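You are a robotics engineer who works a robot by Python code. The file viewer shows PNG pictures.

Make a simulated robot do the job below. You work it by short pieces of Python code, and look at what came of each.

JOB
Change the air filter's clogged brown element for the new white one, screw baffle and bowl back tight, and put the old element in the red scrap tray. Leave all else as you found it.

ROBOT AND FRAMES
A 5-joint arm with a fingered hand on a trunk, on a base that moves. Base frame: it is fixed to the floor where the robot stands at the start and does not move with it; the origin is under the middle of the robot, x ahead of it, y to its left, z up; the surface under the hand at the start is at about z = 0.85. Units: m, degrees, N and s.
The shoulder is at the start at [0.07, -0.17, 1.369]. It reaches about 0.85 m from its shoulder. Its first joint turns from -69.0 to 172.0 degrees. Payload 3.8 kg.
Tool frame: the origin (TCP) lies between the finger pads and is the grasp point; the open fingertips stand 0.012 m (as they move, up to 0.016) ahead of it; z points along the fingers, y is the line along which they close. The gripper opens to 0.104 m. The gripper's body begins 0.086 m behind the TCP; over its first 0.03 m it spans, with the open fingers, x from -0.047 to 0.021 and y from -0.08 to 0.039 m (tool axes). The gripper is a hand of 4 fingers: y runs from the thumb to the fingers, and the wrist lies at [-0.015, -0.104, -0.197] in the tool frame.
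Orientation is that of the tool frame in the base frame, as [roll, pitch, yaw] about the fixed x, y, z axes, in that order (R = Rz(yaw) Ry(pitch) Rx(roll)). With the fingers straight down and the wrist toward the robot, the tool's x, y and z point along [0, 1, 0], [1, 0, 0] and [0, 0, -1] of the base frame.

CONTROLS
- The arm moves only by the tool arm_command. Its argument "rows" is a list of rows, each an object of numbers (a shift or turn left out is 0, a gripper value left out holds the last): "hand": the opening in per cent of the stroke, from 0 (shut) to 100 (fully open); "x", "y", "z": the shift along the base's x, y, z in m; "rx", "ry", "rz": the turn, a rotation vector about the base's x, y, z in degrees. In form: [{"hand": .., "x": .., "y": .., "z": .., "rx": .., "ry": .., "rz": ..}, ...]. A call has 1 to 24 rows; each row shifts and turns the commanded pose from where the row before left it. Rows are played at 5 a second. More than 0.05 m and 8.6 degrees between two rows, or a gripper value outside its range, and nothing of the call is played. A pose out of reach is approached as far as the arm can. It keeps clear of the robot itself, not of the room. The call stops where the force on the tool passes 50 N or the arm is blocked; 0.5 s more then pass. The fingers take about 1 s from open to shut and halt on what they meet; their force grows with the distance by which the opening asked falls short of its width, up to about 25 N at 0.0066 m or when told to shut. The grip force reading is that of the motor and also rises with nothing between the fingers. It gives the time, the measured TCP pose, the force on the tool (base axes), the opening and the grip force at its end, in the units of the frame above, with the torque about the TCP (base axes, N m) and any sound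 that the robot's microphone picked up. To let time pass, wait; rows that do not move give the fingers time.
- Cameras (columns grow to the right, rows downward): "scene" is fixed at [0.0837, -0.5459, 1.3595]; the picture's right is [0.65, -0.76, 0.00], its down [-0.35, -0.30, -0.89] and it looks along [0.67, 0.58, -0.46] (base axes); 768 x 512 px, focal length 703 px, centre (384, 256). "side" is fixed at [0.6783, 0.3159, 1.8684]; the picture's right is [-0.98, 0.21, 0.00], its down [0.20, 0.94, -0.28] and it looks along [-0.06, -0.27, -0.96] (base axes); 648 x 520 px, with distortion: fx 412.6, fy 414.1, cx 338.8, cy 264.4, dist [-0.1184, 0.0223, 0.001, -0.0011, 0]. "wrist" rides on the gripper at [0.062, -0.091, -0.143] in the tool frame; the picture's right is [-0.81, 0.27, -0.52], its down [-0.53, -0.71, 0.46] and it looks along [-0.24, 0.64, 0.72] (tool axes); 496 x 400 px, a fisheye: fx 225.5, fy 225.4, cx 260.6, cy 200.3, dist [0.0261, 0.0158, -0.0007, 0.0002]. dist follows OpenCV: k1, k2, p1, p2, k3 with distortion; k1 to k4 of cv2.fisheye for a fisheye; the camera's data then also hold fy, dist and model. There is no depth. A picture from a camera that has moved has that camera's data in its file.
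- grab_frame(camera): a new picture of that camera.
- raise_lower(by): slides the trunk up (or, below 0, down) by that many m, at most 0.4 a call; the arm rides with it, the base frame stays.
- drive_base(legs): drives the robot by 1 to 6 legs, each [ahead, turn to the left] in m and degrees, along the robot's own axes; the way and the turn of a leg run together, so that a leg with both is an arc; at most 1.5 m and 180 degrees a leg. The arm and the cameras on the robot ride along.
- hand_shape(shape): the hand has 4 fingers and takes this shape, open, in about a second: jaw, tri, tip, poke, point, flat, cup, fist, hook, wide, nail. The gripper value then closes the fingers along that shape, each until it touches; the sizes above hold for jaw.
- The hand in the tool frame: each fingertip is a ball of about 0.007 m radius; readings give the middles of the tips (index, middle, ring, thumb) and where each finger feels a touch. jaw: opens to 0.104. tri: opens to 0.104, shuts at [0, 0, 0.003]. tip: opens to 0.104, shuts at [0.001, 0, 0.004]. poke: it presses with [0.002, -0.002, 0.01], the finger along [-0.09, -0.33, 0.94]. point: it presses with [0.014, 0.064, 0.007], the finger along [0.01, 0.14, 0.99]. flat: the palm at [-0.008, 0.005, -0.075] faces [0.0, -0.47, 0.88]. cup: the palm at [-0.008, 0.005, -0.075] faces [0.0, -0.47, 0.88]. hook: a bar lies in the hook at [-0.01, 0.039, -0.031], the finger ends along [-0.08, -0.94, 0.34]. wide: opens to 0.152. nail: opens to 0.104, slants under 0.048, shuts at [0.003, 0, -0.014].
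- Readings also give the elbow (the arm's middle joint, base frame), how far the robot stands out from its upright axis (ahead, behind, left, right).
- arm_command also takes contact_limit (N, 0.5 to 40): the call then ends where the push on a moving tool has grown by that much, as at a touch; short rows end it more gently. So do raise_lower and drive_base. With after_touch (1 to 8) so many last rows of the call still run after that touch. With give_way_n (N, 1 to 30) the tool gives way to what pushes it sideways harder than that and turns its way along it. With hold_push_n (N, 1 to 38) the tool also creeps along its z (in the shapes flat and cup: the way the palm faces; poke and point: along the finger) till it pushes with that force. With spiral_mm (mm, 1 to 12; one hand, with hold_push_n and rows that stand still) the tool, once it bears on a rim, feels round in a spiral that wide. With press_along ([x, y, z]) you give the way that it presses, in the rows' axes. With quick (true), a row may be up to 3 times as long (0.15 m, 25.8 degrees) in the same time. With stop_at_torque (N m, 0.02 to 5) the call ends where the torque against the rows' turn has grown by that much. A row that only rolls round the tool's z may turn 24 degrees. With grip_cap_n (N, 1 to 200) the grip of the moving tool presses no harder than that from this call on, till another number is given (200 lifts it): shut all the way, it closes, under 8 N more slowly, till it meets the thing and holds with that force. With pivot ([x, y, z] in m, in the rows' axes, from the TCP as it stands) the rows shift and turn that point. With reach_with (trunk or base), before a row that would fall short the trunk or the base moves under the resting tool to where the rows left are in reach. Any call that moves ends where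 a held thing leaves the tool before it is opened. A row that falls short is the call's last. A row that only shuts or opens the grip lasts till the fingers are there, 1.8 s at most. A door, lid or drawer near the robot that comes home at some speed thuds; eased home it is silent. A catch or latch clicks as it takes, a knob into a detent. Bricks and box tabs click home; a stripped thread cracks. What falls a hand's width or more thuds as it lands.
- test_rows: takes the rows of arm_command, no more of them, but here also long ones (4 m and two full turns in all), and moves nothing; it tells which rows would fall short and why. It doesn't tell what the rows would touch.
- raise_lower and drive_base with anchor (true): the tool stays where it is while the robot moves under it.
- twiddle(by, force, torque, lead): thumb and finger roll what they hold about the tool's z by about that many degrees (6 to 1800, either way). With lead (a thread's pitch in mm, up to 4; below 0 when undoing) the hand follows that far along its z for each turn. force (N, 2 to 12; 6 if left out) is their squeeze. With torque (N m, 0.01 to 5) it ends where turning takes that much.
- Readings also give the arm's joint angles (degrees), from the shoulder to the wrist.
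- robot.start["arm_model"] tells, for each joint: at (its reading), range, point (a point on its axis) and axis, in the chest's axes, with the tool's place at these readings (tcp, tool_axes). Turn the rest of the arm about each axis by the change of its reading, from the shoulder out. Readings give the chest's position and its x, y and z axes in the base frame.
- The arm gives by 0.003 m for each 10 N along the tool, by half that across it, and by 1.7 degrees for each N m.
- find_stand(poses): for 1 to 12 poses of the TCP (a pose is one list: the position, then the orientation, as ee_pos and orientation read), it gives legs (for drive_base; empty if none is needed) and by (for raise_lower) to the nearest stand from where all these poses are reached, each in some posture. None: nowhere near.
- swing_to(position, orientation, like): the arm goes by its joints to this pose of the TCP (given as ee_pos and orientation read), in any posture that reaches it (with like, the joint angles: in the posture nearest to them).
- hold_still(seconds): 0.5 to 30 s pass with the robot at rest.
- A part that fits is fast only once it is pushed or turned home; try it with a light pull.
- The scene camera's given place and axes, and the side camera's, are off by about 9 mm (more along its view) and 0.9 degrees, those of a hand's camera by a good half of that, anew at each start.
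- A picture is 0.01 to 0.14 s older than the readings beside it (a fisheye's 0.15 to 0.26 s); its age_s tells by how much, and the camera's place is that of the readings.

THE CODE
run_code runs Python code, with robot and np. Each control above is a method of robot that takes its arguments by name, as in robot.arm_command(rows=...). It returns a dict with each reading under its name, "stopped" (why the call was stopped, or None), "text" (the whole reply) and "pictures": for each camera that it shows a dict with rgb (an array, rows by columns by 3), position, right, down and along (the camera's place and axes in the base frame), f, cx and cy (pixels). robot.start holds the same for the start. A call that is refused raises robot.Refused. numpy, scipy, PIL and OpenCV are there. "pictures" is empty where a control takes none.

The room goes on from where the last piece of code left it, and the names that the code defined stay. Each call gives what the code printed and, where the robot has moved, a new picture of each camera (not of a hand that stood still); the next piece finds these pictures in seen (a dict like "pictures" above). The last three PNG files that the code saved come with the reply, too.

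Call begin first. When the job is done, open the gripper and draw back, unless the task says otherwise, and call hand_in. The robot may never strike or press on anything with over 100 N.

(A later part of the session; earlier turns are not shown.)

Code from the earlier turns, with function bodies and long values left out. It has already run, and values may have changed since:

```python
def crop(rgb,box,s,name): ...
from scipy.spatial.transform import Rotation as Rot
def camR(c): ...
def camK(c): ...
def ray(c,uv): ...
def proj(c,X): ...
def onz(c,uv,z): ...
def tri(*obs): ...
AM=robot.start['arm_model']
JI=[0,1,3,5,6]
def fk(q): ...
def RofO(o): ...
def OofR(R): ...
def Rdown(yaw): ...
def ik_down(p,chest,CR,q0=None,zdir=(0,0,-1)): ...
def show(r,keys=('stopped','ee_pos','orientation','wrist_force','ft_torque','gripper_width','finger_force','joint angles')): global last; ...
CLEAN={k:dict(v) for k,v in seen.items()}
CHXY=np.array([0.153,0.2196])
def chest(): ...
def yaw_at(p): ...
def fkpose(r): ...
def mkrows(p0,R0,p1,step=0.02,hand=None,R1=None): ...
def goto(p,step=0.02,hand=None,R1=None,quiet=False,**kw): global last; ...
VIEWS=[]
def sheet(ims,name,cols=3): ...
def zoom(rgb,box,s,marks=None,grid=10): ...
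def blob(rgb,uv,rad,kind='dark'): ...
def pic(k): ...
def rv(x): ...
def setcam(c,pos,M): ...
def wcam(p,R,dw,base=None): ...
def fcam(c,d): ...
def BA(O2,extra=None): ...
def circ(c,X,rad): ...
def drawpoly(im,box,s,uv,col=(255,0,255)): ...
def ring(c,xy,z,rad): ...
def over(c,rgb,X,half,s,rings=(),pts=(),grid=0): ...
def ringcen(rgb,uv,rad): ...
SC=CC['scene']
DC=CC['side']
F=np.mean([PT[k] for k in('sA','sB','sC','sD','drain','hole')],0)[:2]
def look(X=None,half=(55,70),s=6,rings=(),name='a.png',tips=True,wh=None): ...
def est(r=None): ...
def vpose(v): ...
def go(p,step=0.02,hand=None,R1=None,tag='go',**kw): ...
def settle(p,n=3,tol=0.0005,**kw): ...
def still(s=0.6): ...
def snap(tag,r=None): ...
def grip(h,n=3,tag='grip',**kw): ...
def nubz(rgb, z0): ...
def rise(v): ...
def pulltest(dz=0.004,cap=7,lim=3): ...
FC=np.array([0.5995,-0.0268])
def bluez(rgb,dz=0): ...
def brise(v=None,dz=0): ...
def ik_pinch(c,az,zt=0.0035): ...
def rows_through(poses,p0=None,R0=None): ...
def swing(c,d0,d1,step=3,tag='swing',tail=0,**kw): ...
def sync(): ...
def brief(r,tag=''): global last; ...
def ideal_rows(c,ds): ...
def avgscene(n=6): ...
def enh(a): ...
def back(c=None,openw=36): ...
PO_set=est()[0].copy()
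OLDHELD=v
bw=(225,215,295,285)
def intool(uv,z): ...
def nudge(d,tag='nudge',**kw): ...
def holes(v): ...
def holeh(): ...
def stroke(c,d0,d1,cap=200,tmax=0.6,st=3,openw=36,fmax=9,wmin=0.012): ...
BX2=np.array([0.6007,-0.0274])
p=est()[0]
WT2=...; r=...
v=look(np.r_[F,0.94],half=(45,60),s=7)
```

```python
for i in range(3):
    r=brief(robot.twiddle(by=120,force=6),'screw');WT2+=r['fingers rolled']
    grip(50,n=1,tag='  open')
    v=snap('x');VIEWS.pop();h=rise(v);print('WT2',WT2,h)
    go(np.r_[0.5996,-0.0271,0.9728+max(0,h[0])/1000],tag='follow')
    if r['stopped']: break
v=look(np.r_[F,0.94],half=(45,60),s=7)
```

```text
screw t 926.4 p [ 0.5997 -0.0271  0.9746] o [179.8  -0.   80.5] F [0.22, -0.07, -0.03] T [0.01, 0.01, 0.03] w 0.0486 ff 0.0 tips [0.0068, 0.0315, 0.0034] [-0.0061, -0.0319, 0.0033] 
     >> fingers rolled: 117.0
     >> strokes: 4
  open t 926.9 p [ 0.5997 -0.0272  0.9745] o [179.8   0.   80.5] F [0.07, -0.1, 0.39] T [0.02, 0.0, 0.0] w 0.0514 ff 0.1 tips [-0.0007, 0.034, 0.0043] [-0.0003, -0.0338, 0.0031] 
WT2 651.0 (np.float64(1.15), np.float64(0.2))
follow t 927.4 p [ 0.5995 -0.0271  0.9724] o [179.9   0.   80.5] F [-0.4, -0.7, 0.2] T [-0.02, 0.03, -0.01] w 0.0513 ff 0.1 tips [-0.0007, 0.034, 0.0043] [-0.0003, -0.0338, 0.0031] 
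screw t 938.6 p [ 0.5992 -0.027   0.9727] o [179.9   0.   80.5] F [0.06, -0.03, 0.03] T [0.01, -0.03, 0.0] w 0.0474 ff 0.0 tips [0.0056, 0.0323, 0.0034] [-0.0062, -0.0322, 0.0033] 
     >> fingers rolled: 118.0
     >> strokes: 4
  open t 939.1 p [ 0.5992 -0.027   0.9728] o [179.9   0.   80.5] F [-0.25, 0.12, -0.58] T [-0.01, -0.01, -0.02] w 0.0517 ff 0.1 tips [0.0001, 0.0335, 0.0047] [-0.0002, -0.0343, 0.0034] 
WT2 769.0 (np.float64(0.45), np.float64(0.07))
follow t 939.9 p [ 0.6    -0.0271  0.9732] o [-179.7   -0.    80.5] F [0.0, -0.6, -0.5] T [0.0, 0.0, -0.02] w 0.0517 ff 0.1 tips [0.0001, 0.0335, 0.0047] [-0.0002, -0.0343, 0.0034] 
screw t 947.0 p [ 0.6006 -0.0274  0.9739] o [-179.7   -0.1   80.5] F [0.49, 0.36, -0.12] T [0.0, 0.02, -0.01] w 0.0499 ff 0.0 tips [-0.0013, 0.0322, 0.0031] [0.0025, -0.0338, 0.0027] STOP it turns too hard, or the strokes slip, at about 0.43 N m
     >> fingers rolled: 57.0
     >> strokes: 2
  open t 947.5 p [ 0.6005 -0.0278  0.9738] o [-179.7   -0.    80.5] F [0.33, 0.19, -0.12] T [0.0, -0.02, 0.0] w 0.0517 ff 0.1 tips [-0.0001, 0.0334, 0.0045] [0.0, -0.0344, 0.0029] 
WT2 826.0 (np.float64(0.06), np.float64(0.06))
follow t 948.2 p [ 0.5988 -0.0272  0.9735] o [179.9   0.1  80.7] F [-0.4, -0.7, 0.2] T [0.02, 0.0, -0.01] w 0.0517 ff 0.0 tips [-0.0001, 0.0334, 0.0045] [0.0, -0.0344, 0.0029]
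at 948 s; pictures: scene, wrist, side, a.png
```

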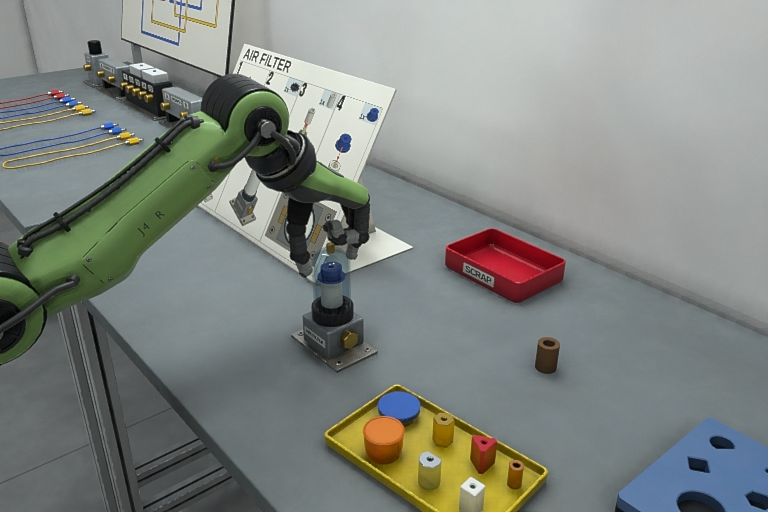

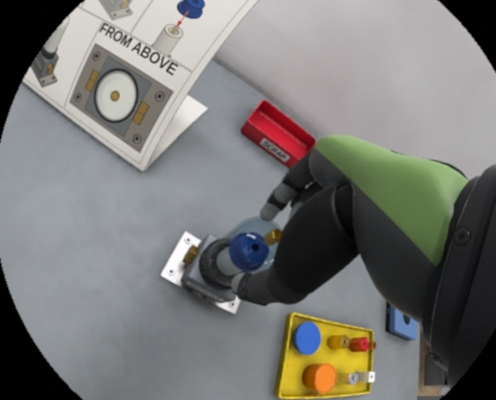

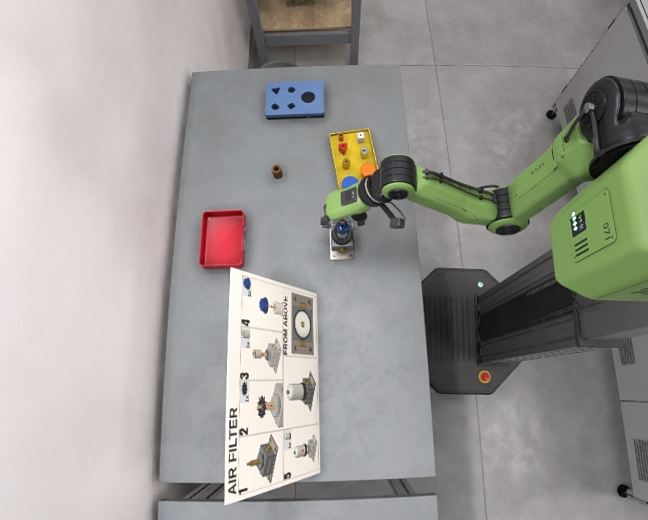

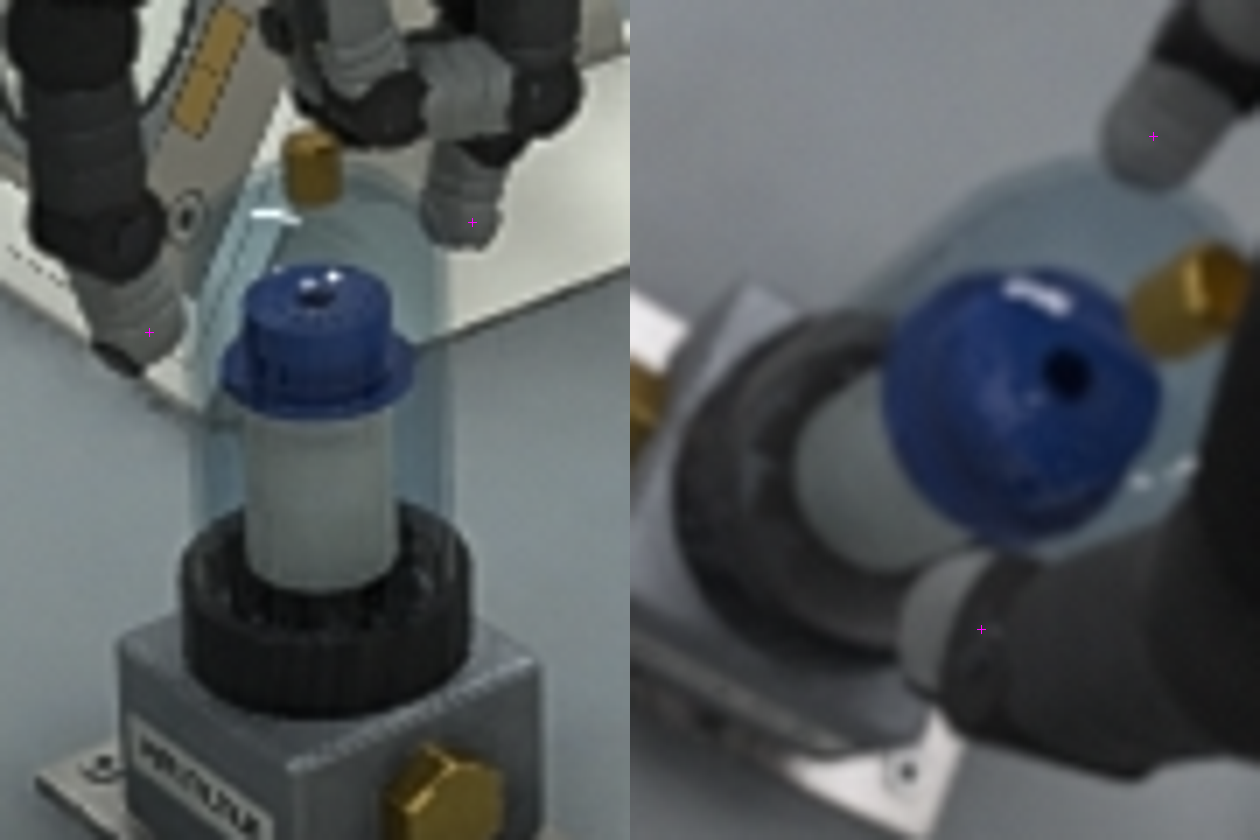

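```python
grip(60,n=1)
go(np.r_[FC,1.02],step=0.01)
r=robot.hand_shape(shape='tri');last=r
grip(58,n=1)
go(np.r_[0.5992,-0.0273,0.966],step=0.005,contact_limit=3)
settle(np.r_[0.5992,-0.0273,0.966],n=1)
vA=snap('x');VIEWS.pop()
CB=np.array([0.5992,-0.0273,0.9625])
r=stroke(CB,8,-12,cap=18,tmax=0.38,st=2,openw=58,wmin=0.03)
back(CB,58)
vB=snap('x');VIEWS.pop()
bb=(305,235,360,330)
sheet([zoom(enh(x),bb,8,grid=0) for x in (CLEAN['scene']['rgb'],vA['pics']['scene']['rgb'],vB['pics']['scene']['rgb'])],'a.png',3)
```

```text
grip t 949.1 p [ 0.5988 -0.0271  0.9738] o [-180.     0.    80.7] F [-0.05, 0.31, 0.21] T [-0.01, -0.01, 0.01] w 0.0613 ff 0.0 tips [-0.0008, 0.0381, 0.0049] [0.0008, -0.0391, 0.003] 
go t 950.5 p [ 0.5994 -0.0259  1.0195] o [179.9  -0.1  81.1] F [0.6, -1.2, 0.0] T [0.01, 0.01, 0.01] w 0.0614 ff 0.0 tips [-0.0008, 0.0381, 0.0049] [0.0008, -0.0391, 0.003] 
grip t 953.1 p [ 0.5993 -0.0259  1.019 ] o [180.   -0.1  81.1] F [0.11, 0.08, 0.03] T [-0.02, 0.03, -0.02] w 0.0624 ff 0.0 tips [0.008, 0.0386, 0.0035] [-0.0001, -0.0372, 0.0031] 
go t 955.8 p [ 0.5993 -0.0268  0.9657] o [-180.     0.1   80.5] F [0.5, 0.0, -0.5] T [0.02, -0.03, 0.0] w 0.0625 ff 0.1 tips [0.008, 0.0386, 0.0035] [0.0001, -0.0379, 0.0034] 
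 settle t 956.1 p [ 0.5994 -0.0268  0.9657] o [-180.     0.1   80.5] F [-0.3, 0.5, 0.8] T [-0.04, 0.01, -0.01] w 0.0625 ff 0.0 tips [0.008, 0.0386, 0.0035] [0.0001, -0.0379, 0.0034] 
open t 956.6 p [ 0.5995 -0.0268  0.9658] o [-180.     0.1   80.5] F [0.23, -0.07, 0.15] T [0.03, -0.01, 0.03] w 0.0625 ff 0.0 tips [0.008, 0.0386, 0.0035] [0.0001, -0.0379, 0.0034] 
wind t 957.8 p [ 0.5991 -0.0269  0.9656] o [179.8   5.1  88.2] F [0.6, -0.5, -0.2] T [0.02, 0.01, -0.02] w 0.0625 ff 0.1 tips [0.008, 0.0386, 0.0035] [0.0001, -0.0379, 0.0034] 
shut t 960.2 p [ 0.5995 -0.027   0.9656] o [179.8   5.1  88.1] F [0.96, 0.12, 0.19] T [-0.03, 0.0, -0.01] w 0.0387 ff 12.8 tips [0.0096, 0.0246, 0.0039] [-0.0004, -0.0266, 0.0031] 
     >> touch: [[0.0085, 0.0208, 0.0039], [-0.008, 0.0219, 0.0036], -, [0.0, -0.0217, 0.0027]]
  d=6 yaw 86.3 T=[-0.01, -0.02, 0.06] F=[1.97, 1.06, 0.02] w=0.037 ff=17.4 tips x [0.0096, -0.0094, -0.0259, -0.0004] [] 
  d=4 yaw 84.6 T=[-0.01, -0.04, 0.15] F=[2.07, 0.85, 0.15] w=0.0356 ff=17.7 tips x [0.0096, -0.0089, -0.0259, -0.0018] [] 
  d=2 yaw 82.8 T=[-0.05, 0.02, 0.21] F=[2.1, 1.24, -0.18] w=0.0353 ff=17.4 tips x [0.0096, -0.0089, -0.0259, -0.0019] [] 
  d=0 yaw 80.7 T=[-0.02, -0.03, 0.33] F=[1.68, 0.73, 0.31] w=0.0351 ff=17.8 tips x [0.01, -0.0089, -0.0259, -0.0019] [] 
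  d=-2 yaw 79.1 T=[-0.05, -0.02, 0.43] F=[1.28, -0.82, 0.15] w=0.0347 ff=17.9 tips x [0.01, -0.0089, -0.0259, -0.0032] [] 
open t 965.5 p [ 0.5992 -0.0281  0.9658] o [179.9  -1.3  78.3] F [0.73, -0.25, -0.06] T [0.0, 0.01, 0.01] w 0.0609 ff 0.1 tips [0.0092, 0.0369, 0.0044] [0.0006, -0.0386, 0.0027] 
back t 966.4 p [ 0.5991 -0.0273  0.966 ] o [-179.8   -0.1   80.3] F [0.2, 0.0, 0.2] T [0.0, -0.01, 0.05] w 0.0609 ff 0.1 tips [0.0095, 0.0374, 0.0043] [0.0006, -0.0386, 0.0027]
at 966 s; pictures: scene, wrist, side, a.png
```

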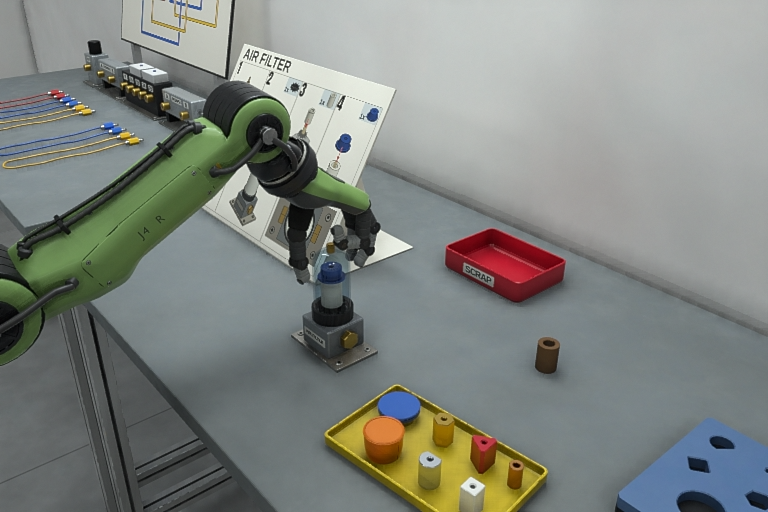

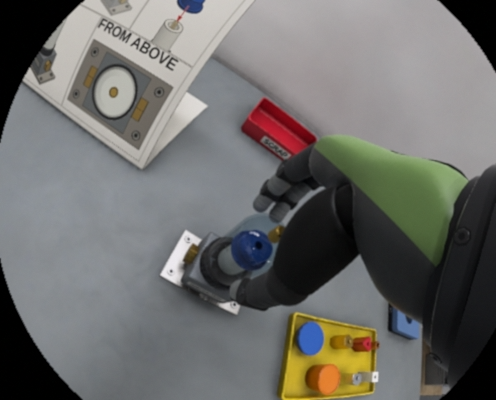

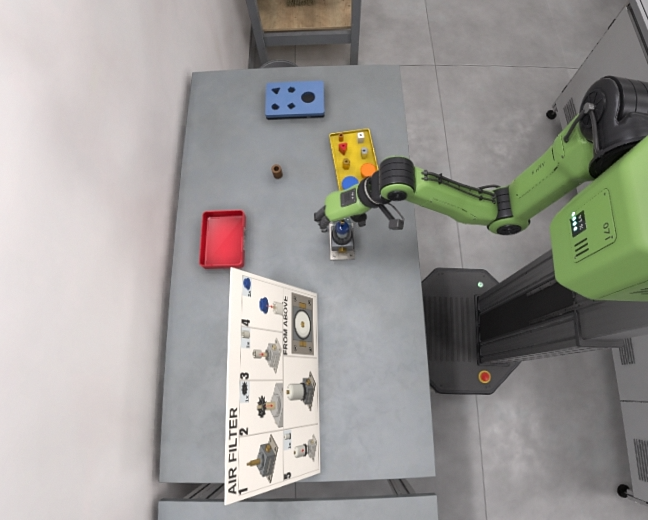

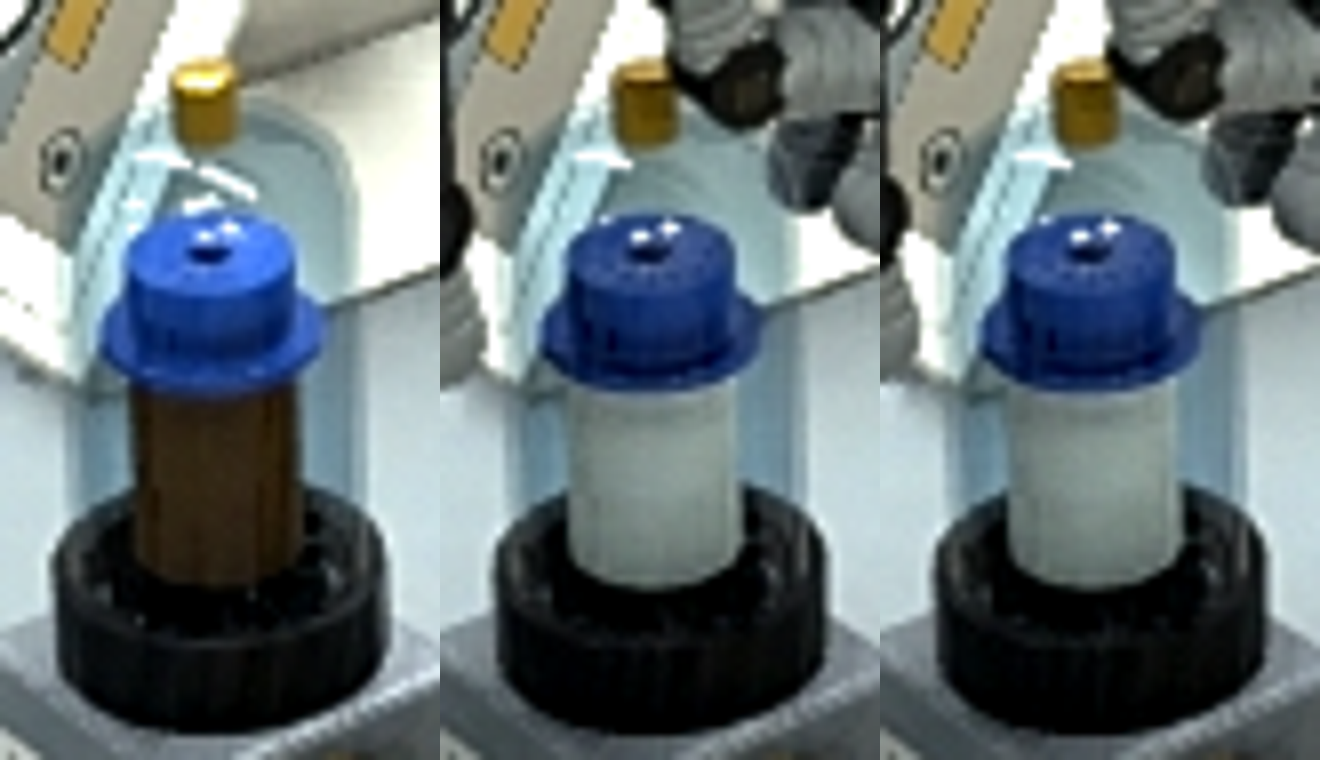

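```python
go(np.r_[FC,1.03],step=0.01)
go([0.68,-0.2,1.03],step=0.02)
r=robot.hand_shape(shape='tip');last=r
grip(38,n=1,grip_cap_n=200)
go(np.r_[PO_set[:2],0.97],step=0.02)
go(np.r_[PO_set[:2],0.905],step=0.012)
settle(np.r_[PO_set[:2],0.905],n=1)
go(np.r_[PO_set[:2],0.8802],step=0.004,contact_limit=3)
settle(np.r_[PO_set[:2],0.8802],n=2)
v=snap('x');VIEWS.pop()
sheet([zoom(OLDHELD['pics']['wrist']['rgb'],bw,10),zoom(v['pics']['wrist']['rgb'],bw,10)],'a.png',2)
for s_,d_ in (((492,229),(200.5,266)),((566,260.5),(203,212)),((517,286),(244,211)),((445,247),(244,267))): print(tri((SC,s_),(DC,d_)))
for dx in (0,0.06,0.1,0.14):
    for cz in (1.383,1.33,1.28):
        CR=chest()[1];c=np.r_[CHXY,cz]+CR@[dx,0,0]
        q,R,e=ik_down(np.array([0.9,-0.075,0.883]),c,CR);print(dx,cz,q[JI].round(1),round(e,2))
```

```text
go t 968.1 p [ 0.6005 -0.0263  1.0299] o [179.8   0.1  81.4] F [-0.4, 0.0, 0.3] T [0.03, 0.03, 0.0] w 0.0609 ff 0.0 tips [0.0095, 0.0374, 0.0043] [0.0006, -0.0386, 0.0027] 
go t 970.7 p [ 0.68   -0.2003  1.029 ] o [179.9   0.   52.7] F [-0.3, 0.3, 0.1] T [0.01, -0.01, -0.01] w 0.0609 ff 0.1 tips [0.0095, 0.0374, 0.0043] [0.0006, -0.0386, 0.0027] 
grip t 973.2 p [ 0.6795 -0.2011  1.0286] o [179.9   0.1  52.7] F [0.03, 0.07, -0.09] T [0.01, 0.02, 0.0] w 0.041 ff 0.0 tips [0.0, 0.026, 0.0033] [0.0, -0.0275, 0.0032] 
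go t 974.8 p [ 0.7333 -0.2543  0.9702] o [-180.     0.1   51.8] F [0.0, 0.9, 0.0] T [0.0, -0.02, 0.01] w 0.041 ff 0.1 tips [0.0, 0.0267, 0.0029] [0.0, -0.0275, 0.0032] 
go t 976.5 p [ 0.7349 -0.2562  0.9053] o [179.7  -0.   53.6] F [0.6, -0.4, 0.6] T [0.0, 0.03, 0.03] w 0.041 ff 0.1 tips [0.0, 0.0267, 0.0029] [0.0, -0.0275, 0.0032] 
 settle t 977.0 p [ 0.7353 -0.2536  0.9045] o [-179.8   -0.2   53.5] F [-0.6, -1.4, -0.5] T [0.0, 0.02, 0.02] w 0.041 ff 0.0 tips [0.0, 0.0267, 0.0029] [0.0, -0.0275, 0.0032] 
go t 978.9 p [ 0.735  -0.2552  0.8803] o [179.8   0.1  54.5] F [0.0, -0.3, -0.4] T [0.05, 0.0, 0.0] w 0.041 ff 0.1 tips [0.0, 0.0267, 0.0029] [0.0, -0.0275, 0.0032] 
 settle t 979.7 p [ 0.735  -0.2555  0.8799] o [-179.9    0.1   54.3] F [-0.6, -0.5, -0.6] T [0.0, 0.02, -0.03] w 0.041 ff 0.1 tips [0.0, 0.0267, 0.0029] [0.0, -0.0275, 0.0032] 
 settle t 980.4 p [ 0.7337 -0.2552  0.8798] o [-179.8    0.1   54.3] F [-0.2, 0.4, -0.3] T [-0.03, 0.01, 0.0] w 0.041 ff 0.1 tips [0.0, 0.0267, 0.0029] [0.0, -0.0275, 0.0032] 
(array([ 0.9629, -0.0242,  0.8841]), [0.0021, 0.0021])
(array([ 0.94  , -0.1674,  0.886 ]), [0.0007, 0.0007])
(array([ 0.8338, -0.1494,  0.8822]), [0.0007, 0.0007])
(array([ 0.8579, -0.0031,  0.8832]), [0.0064, 0.0064])
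0 1.383 [ 57.   -3.   10.9 -23.4  -1.4] 58.6
0 1.33 [ 61.6  -3.2  10.9 -29.8  -1.4] 38.53
0 1.28 [ 66.2  -3.3  10.9 -36.3  -1.4] 23.54
0.06 1.383 [ 56.2  -3.3  10.9 -28.4  -2.7] 12.46
0.06 1.33 [ 52.4  -3.5  30.  -45.5  -3.6] 0.0
0.06 1.28 [ 50.1  -3.7  44.9 -58.   -3.9] 0.0
0.1 1.383 [ 41.6  -3.6  40.2 -45.   -4.5] 0.0
0.1 1.33 [ 39.6  -3.9  54.7 -57.5  -4.9] 0.0
0.1 1.28 [ 40.3  -4.1  63.5 -67.   -5.1] 0.0
0.14 1.383 [ 31.1  -4.   59.2 -53.4  -5.6] 0.0
0.14 1.33 [ 31.1  -4.2  69.9 -64.1  -6. ] 0.0
0.14 1.28 [ 32.7  -4.5  77.3 -73.2  -6.3] 0.0
at 980 s; pictures: scene, wrist, side, a.png
```

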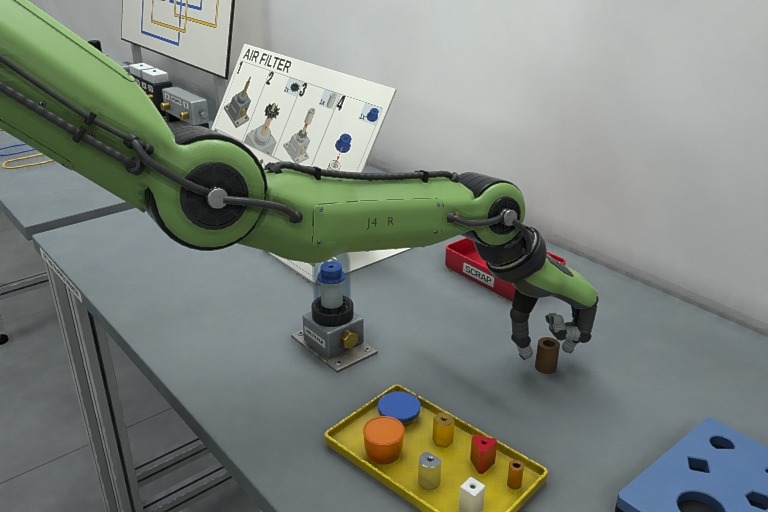

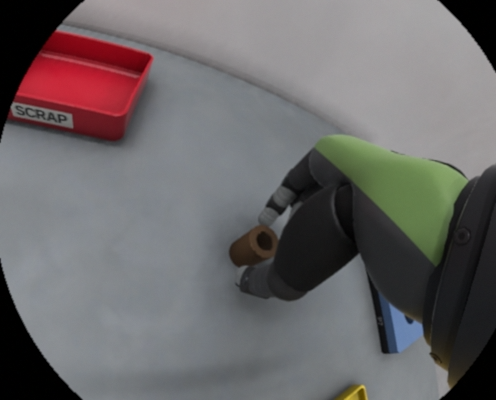

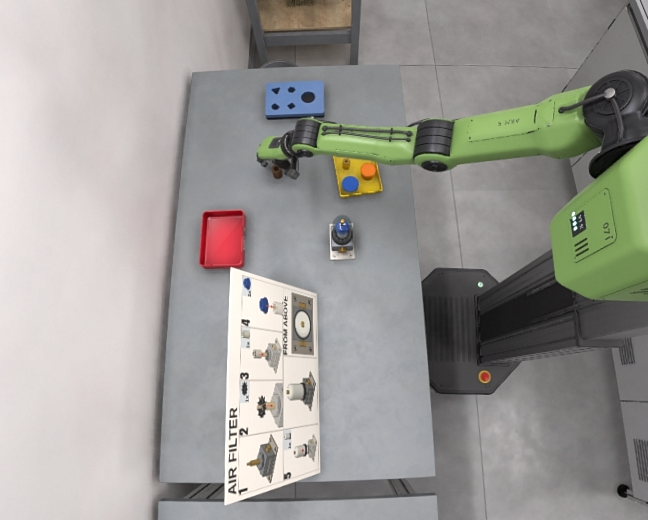

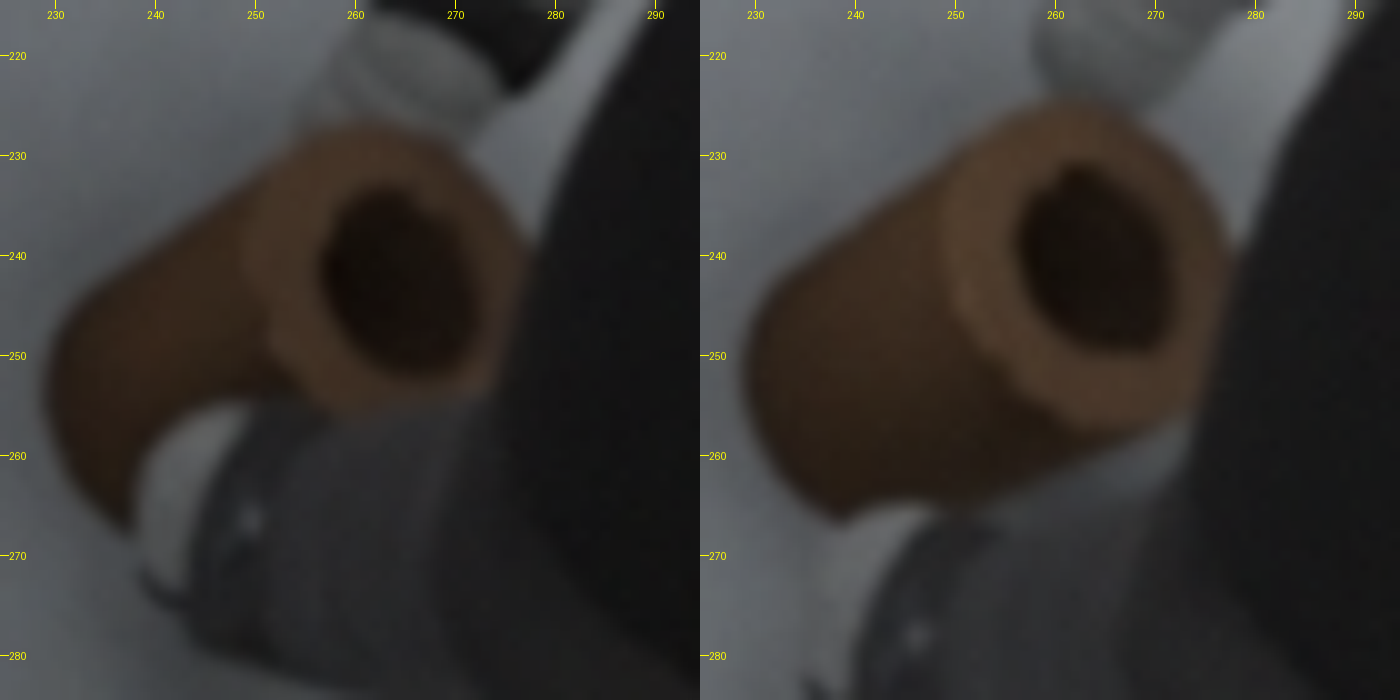

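```python
R=est()[1];nudge(R@np.array([0.001,0.001,0]))
grip(30,n=1);grip(0,grip_cap_n=5)
p=est()[0]
go(np.r_[p[:2],0.92],step=0.006)
go(np.r_[p[:2],0.97],step=0.012)
def joints_xyz(q):
    out=[]
    for j in (1,3,5):
        p=np.array(AM['point'][j],float)
        for k in reversed([k for k in JI if k<j]):
            a=np.array(AM['axis'][k],float);a/=np.linalg.norm(a);o=np.array(AM['point'][k])
            p=o+Rot.from_rotvec(a*np.radians(q[k]-AM['at'][k])).as_matrix()@(p-o)
        out.append(p)
    return out
def clear(q,c,CR):
    J=[c+CR@p for p in joints_xyz(q)];T=np.r_[F,0.995]
    return min(np.linalg.norm(a+(b_-a)*t-T) for a,b_ in zip(J,J[1:]) for t in np.linspace(0,1,20)),J[1]
CR=chest()[1];c=np.r_[CHXY,1.383]+CR@[0.11,0,0]
p0=np.r_[p[:2],0.97]+CR@[0.11,0,0]
for t in np.linspace(0,1,4):
    pp=p0+(np.array([0.895,-0.10,0.95])-p0)*t;q,R,e=ik_down(pp,c,CR);print(pp,round(e,2),clear(q,c,CR))
q,R,e=ik_down(np.array([0.895,-0.10,0.88]),c,CR);print(e,clear(q,c,CR),q[JI])
```

```text
nudge t 981.0 p [ 0.7349 -0.2551  0.8807] o [-179.9   -0.    54.3] F [-0.05, 0.03, 0.12] T [0.02, -0.04, 0.03] w 0.041 ff 0.0 tips [0.0, 0.0267, 0.0029] [0.0, -0.0275, 0.0032] 
grip t 982.4 p [ 0.7348 -0.2551  0.8807] o [-179.9   -0.    54.3] F [0.23, 0.1, 0.02] T [-0.01, 0.0, -0.02] w 0.0307 ff 0.0 tips [0.0005, 0.0231, 0.0051] [-0.0001, -0.0239, 0.0034] 
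grip t 984.1 p [ 0.7348 -0.2551  0.8806] o [-179.9   -0.    54.3] F [0.07, 0.05, -0.03] T [0.0, 0.0, -0.01] w 0.0201 ff 4.5 tips [0.0014, 0.0172, 0.0039] [-0.0001, -0.0195, 0.0027] 
     >> touch: [[0.0001, 0.0119, 0.0037], -, -, [-0.0008, -0.0136, 0.0026]]
go t 985.9 p [ 0.7348 -0.2541  0.9199] o [-179.9    0.1   53.3] F [0.7, -0.5, 0.1] T [-0.03, 0.0, -0.01] w 0.0209 ff 5.4 tips [0.0014, 0.0172, 0.0039] [0.0003, -0.0192, 0.0025] 
     >> touch: [[0.0002, 0.0123, 0.0042], -, -, [0.0018, -0.0115, 0.0034]]
go t 987.3 p [ 0.7348 -0.2555  0.9713] o [179.7  -0.   51.8] F [0.5, 0.9, -0.6] T [0.01, 0.02, -0.03] w 0.0209 ff 4.8 tips [0.0014, 0.0172, 0.0039] [0.0003, -0.0192, 0.0025] 
     >> touch: [[-0.0004, 0.0117, 0.0045], -, -, [0.0012, -0.0122, 0.0029]]
[ 0.8416 -0.2813  0.97  ] 0.0 (np.float64(0.20113585928641595), array([ 0.4865, -0.1235,  1.1421]))
[ 0.8594 -0.2209  0.9633] 0.0 (np.float64(0.17359586399816707), array([ 0.4919, -0.0933,  1.1317]))
[ 0.8772 -0.1604  0.9567] 0.0 (np.float64(0.15257369900825407), array([ 0.5006, -0.0624,  1.1279]))
[ 0.895 -0.1    0.95 ] 0.0 (np.float64(0.1423801751592965), array([ 0.5121, -0.0321,  1.1308]))
3.224077976236743e-13 (np.float64(0.12441846024761535), array([ 0.5173, -0.0343,  1.1359])) [ 38.4836  -1.6855  45.6059 -47.1158  -2.1815]
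at 987 s; pictures: scene, wrist, side
```

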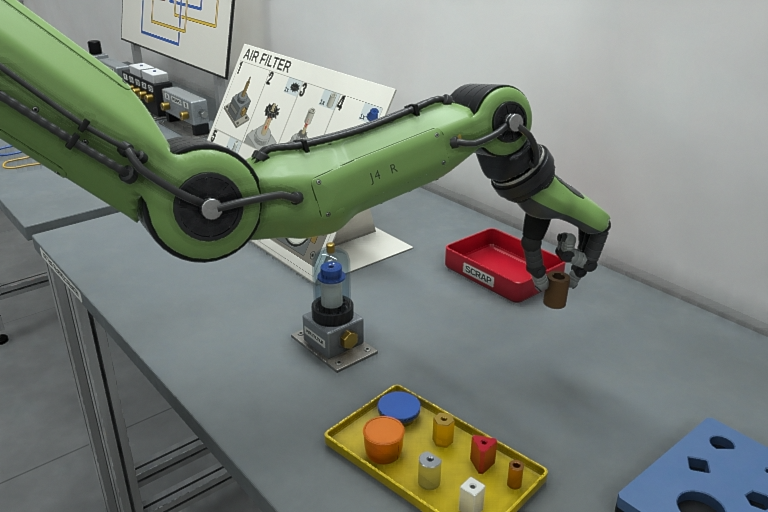

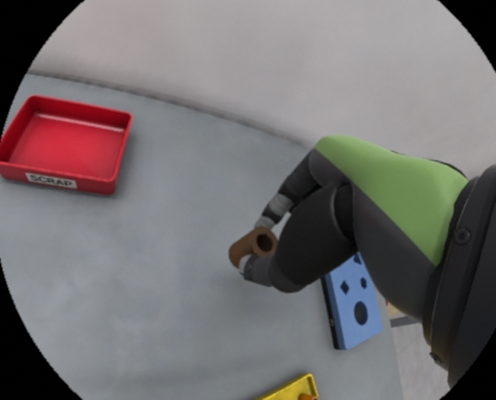

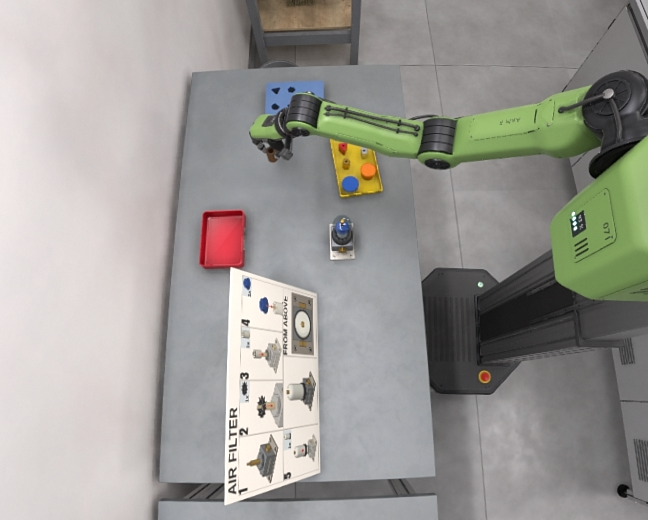

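```python
r=robot.drive_base(legs=[[0.11,0]]);print(r['text']);last=r
CHXY=np.array(r['chest position'][:2]);HEAD=np.degrees(np.arctan2(r['chest axes'][0][1],r['chest axes'][0][0]))
print(CHXY,HEAD,fkpose(r)[0]-r['ee_pos'])
PTY=np.array([0.895,-0.10])
if not r['stopped']:
    go(np.r_[PTY,0.95],step=0.012,contact_limit=5)
    v=look(np.r_[PTY,0.9],half=(80,70),s=4.5,rings=[(PTY,0.853,0.013)])
```

```text
clock: 989.0
ee_pos: [0.8419, -0.2788, 0.9713]
orientation: [179.9, 0.0, 52.0]
wrist_force: [-0.9, 0.2, -0.2]
ft_torque: [0.01, -0.01, 0.01]
gripper_width: 0.0203
finger_force: 4.7
shape: tip
fingertips: [[0.0014, 0.0172, 0.0039], [-0.0079, -0.0013, -0.0569], [-0.0253, -0.0053, -0.0646], [0.0026, -0.019, 0.0027]]
touch: [[0.0015, 0.0119, 0.0037], -, -, [0.002, -0.0129, 0.0037]]
joint angles: [37.7, 14.5, 0.0, 62.8, 0.0, -65.8, 19.2]
elbow: [0.4863, -0.1225, 1.1431]
trunk travel left (down, up): [-0.836, 0.104]
robot x, y, heading: [0.2617, 0.1958, -13.9]
stands out: [0.72, 0.272, 0.309, 0.378]
chest position: [0.2598, 0.1941, 1.3822]
chest axes: [[0.9721, -0.2345, 0.0007], [0.2345, 0.9721, 0.0001], [-0.0007, 0.0, 1.0]]
[0.2598 0.1941] -13.562367911382472 [ 0.0006 -0.0003 -0.0015]
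go t 997.7 p [ 0.8951 -0.0978  0.9499] o [179.9  -0.1  79. ] F [0.0, 0.1, 0.1] T [-0.02, 0.04, 0.03] w 0.0203 ff 4.7 tips [0.0014, 0.0172, 0.0039] [0.0006, -0.0177, 0.0041] 
     >> touch: [[0.0012, 0.0116, 0.0035], -, -, [0.0006, -0.0132, 0.0023]]
at 998 s; pictures: scene, wrist, side, a.png
```

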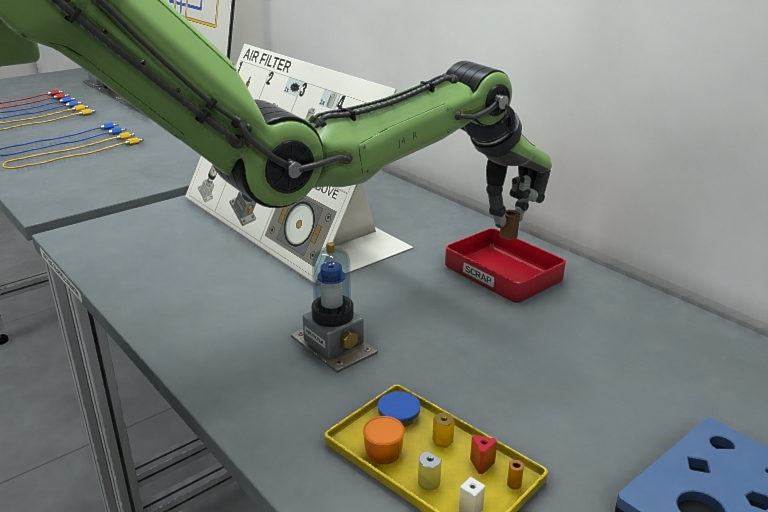

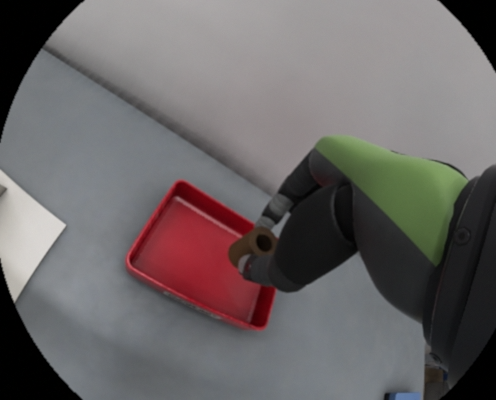

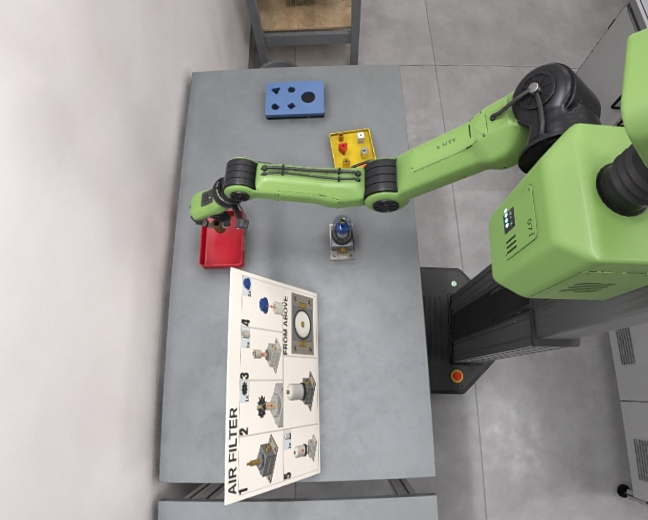

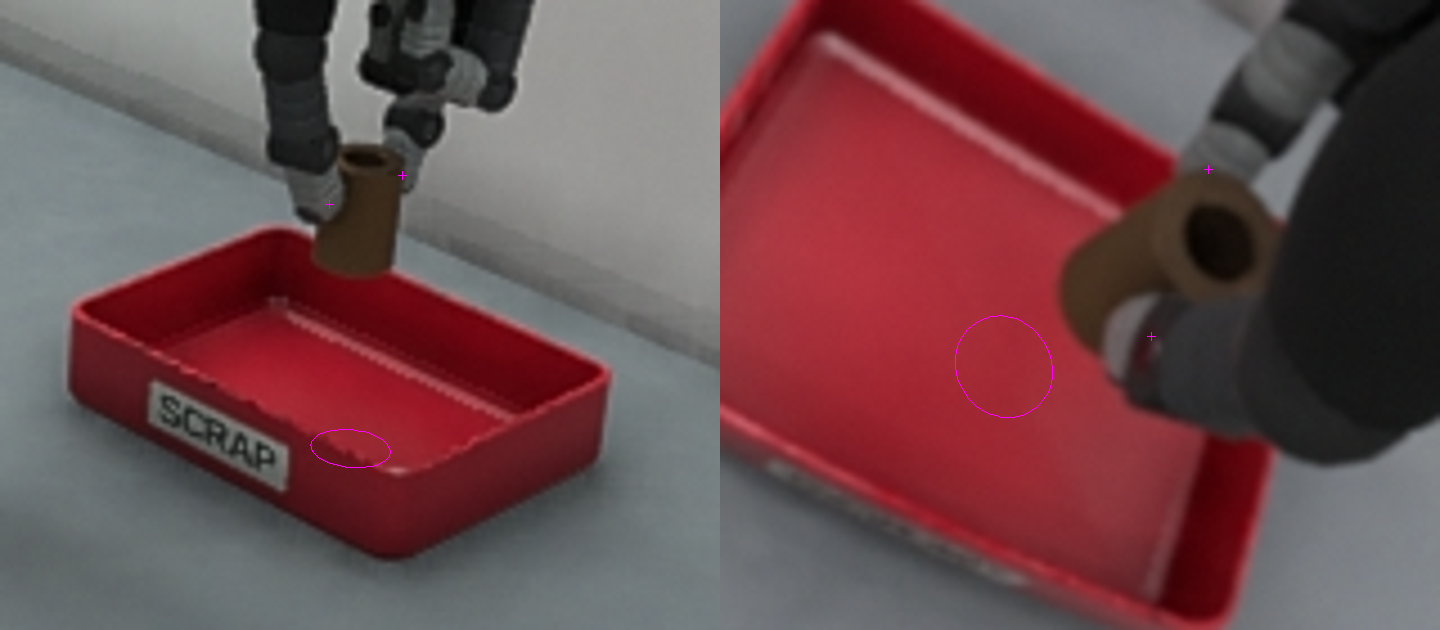

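```python
PTY=np.array([0.897,-0.097])
r=go(np.r_[PTY,0.895],step=0.008,contact_limit=3)
if not r['stopped']: r=go(np.r_[PTY,0.876],step=0.001,contact_limit=2)
r=still()
if r['mean force'][2]<0.5: nudge([0,0,-0.0007])
v=look(np.r_[PTY,0.89],half=(70,60),s=5,name='b.png')
brief(robot.arm_command(rows=[dict(hand=26),dict(hand=30),dict(hand=35),dict(hand=38),{}]),'open')
go(np.r_[PTY,0.93],step=0.008)
go(np.r_[PTY,0.98],step=0.015)
v=look(np.r_[PTY,0.89],half=(70,60),s=5)
```

```text
go t 1000.2 p [ 0.8975 -0.0973  0.8945] o [180.   -0.   79.1] F [-0.3, 0.2, -0.8] T [-0.02, 0.04, 0.0] w 0.0203 ff 4.6 tips [0.0011, 0.0158, 0.0043] [0.0015, -0.0188, 0.0032] 
     >> touch: [[0.0005, 0.0105, 0.0039], -, -, [0.0007, -0.0127, 0.003]]
go t 1003.7 p [ 0.8983 -0.0971  0.8842] o [179.9  -0.1  79.1] F [0.2, 0.5, 1.2] T [0.03, -0.01, 0.0] w 0.0209 ff 5.4 tips [0.001, 0.0169, 0.0043] [-0.0002, -0.018, 0.0025] STOP stopped in row 15: the force on the tool changed by as much as was asked; the commanded pose now lies on the row's line, as far along as the tool got
     >> touch: [[0.0002, 0.012, 0.004], -, -, [0.0011, -0.0126, 0.0036]]
still t 1004.3 p [ 0.8983 -0.0971  0.8842] o [179.9  -0.1  79.1] F [0.44, 0.16, 1.26] T [0.01, 0.02, 0.01] w 0.0209 ff 4.8 tips [0.001, 0.0169, 0.0043] [-0.0002, -0.018, 0.0025] 
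     >> touch: [[0.0004, 0.0123, 0.0039], -, -, [0.0009, -0.0133, 0.0031]]
open t 1006.6 p [ 0.8983 -0.097   0.8837] o [179.9  -0.1  79.1] F [0.1, -0.05, 0.32] T [0.02, 0.0, -0.03] w 0.0373 ff 0.1 tips [0.001, 0.0263, 0.0034] [-0.0006, -0.0281, 0.003] 
go t 1008.3 p [ 0.8958 -0.0969  0.9293] o [-179.7    0.2   79.6] F [0.4, -0.3, -0.1] T [-0.05, 0.0, 0.02] w 0.0374 ff 0.1 tips [0.001, 0.0263, 0.0034] [-0.0006, -0.0281, 0.003] 
go t 1009.5 p [ 0.8968 -0.0963  0.9816] o [179.7  -0.3  79. ] F [-0.8, -0.1, 0.8] T [0.01, 0.02, 0.01] w 0.0374 ff 0.1 tips [0.001, 0.0263, 0.0034] [-0.0006, -0.0281, 0.003]
at 1010 s; pictures: scene, wrist, side, b.png, a.png
```

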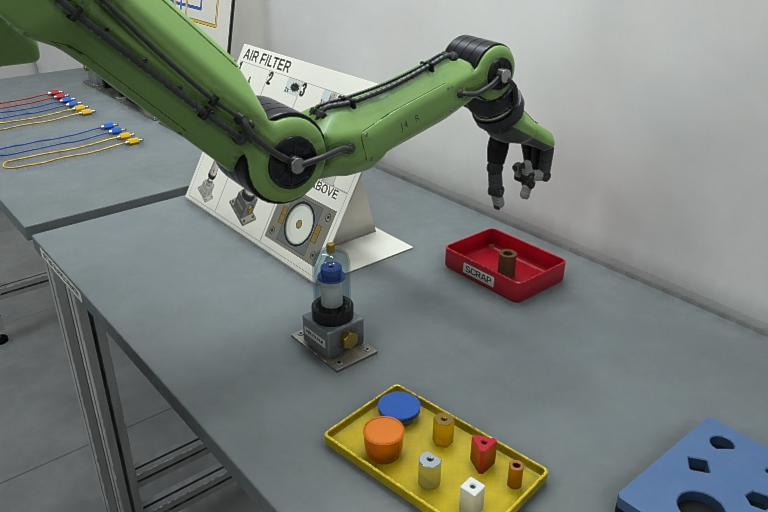

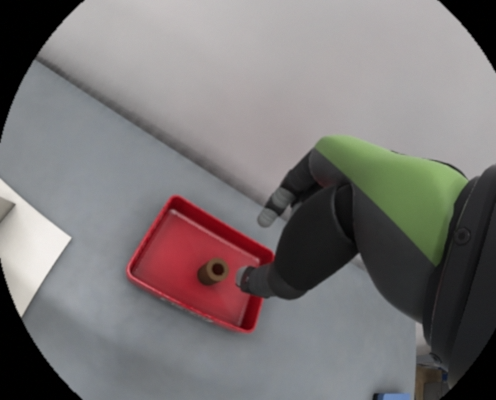

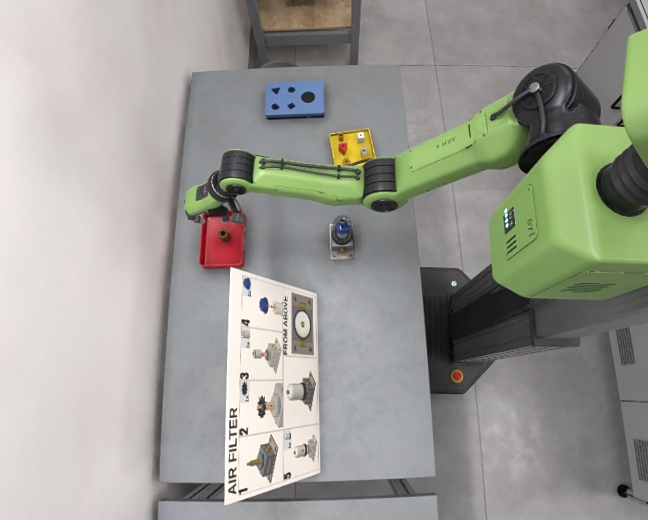

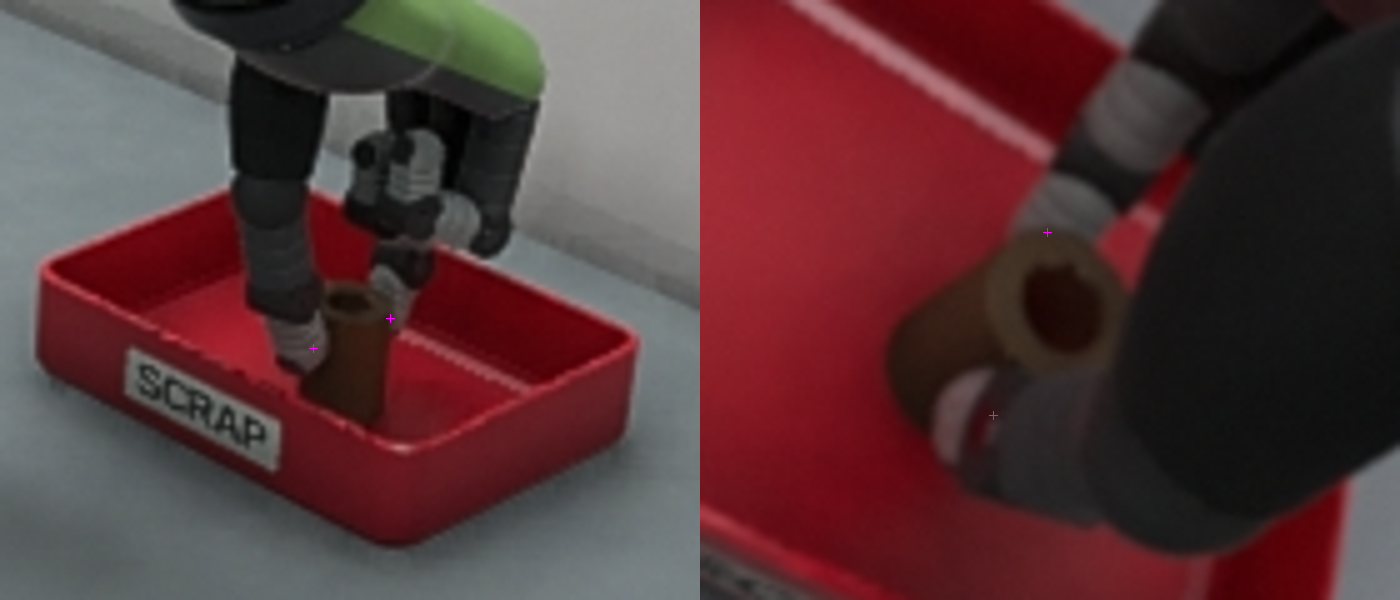

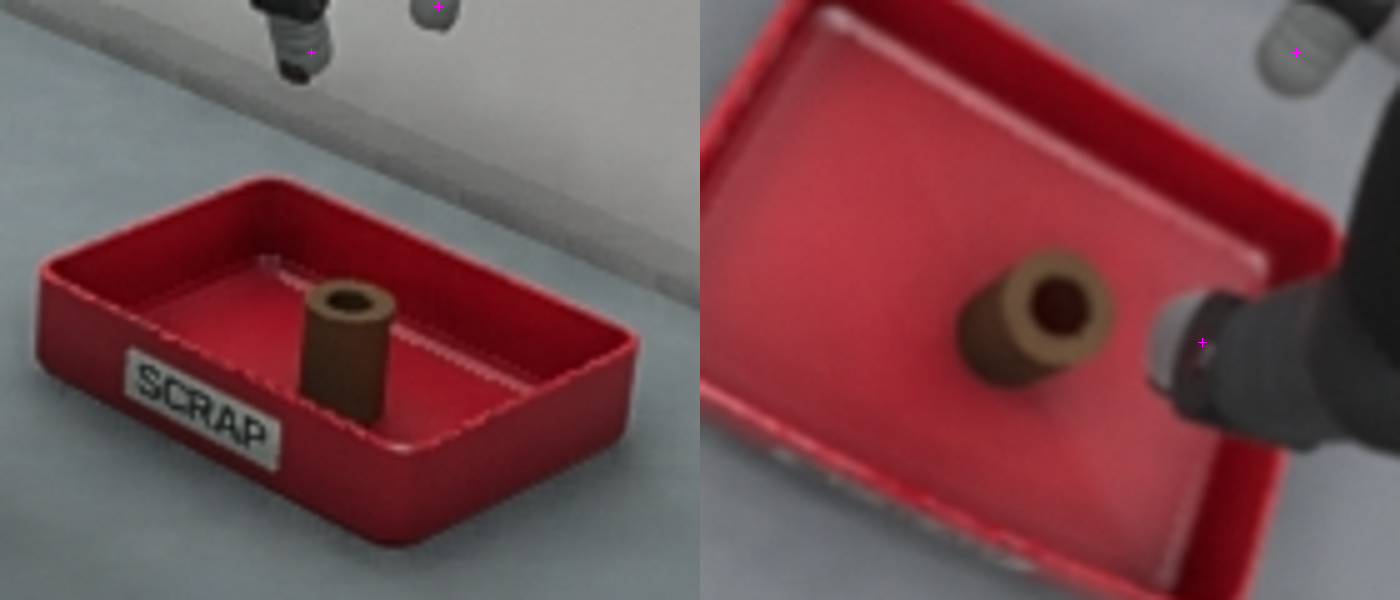

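```python
print('cart wheel',onz(DC,(595,313),0.0))
r=robot.raise_lower(by=0.09);brief(r,'raise')
go([0.85,-0.2,1.10],step=0.02)
r=robot.drive_base(legs=[[-0.2,0]]);last=r;print(r['stopped'],r['robot x, y, heading'])
CHXY=np.array(r['chest position'][:2]);HEAD=np.degrees(np.arctan2(r['chest axes'][0][1],r['chest axes'][0][0]))
go([0.42,-0.07,1.10],step=0.025)
r=robot.hand_shape(shape='jaw');brief(r,'jaw')
r=robot.hold_still(seconds=1.5);brief(r,'end')
fin={k:robot.grab_frame(camera=k)['pictures'][k]['rgb'] for k in('scene','side')}
bb=(290,230,385,378)
sheet([zoom(CLEAN['scene']['rgb'],bb,6,grid=0),zoom(fin['scene'],bb,6,grid=0)],'a.png',2)
dif=lambda k:np.clip(np.abs(np.asarray(fin[k]).astype(float)-np.asarray(CLEAN[k]['rgb']))*3,0,255).astype(np.uint8)
sheet([dif('scene'),dif('side')],'b.png',2)
```

```text
cart wheel [-0.5922  0.2721  0.    ]
raise t 1011.2 p [ 0.8967 -0.0976  1.0707] o [179.8  -0.2  78.9] F [-0.4, 0.3, 0.4] T [0.0, 0.0, -0.01] w 0.0374 ff 0.0 tips [0.001, 0.0263, 0.0034] [-0.0006, -0.0281, 0.003] 
go t 1012.8 p [ 0.8507 -0.1992  1.1004] o [-179.8   -0.1   62.3] F [0.1, -1.0, 0.3] T [0.03, 0.01, -0.02] w 0.0374 ff 0.2 tips [0.001, 0.0263, 0.0034] [-0.0006, -0.0281, 0.003] 
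None [0.0679, 0.2417, -13.4]
go t 1017.4 p [ 0.4219 -0.0716  1.0987] o [-180.     0.2   60. ] F [0.3, -0.6, -0.1] T [0.03, -0.03, 0.0] w 0.0374 ff 0.1 tips [0.001, 0.0263, 0.0034] [-0.0006, -0.0281, 0.003] 
jaw t 1018.3 p [ 0.4217 -0.0716  1.0987] o [-179.9    0.2   60. ] F [-0.6, -0.2, 0.1] T [0.04, -0.01, -0.01] w 0.0921 ff 0.0 tips [0.0065, 0.0592, 0.0025] [0.0005, -0.0593, 0.0008] 
end t 1020.1 p [ 0.4217 -0.0716  1.0987] o [-179.9    0.2   60. ] F [0.35, 0.11, -0.15] T [0.02, -0.04, 0.02] w 0.0946 ff 0.0 tips [0.0059, 0.0584, 0.0032] [0.0005, -0.0593, 0.0008]
at 1021 s; pictures: scene, wrist, side, a.png, b.png
```

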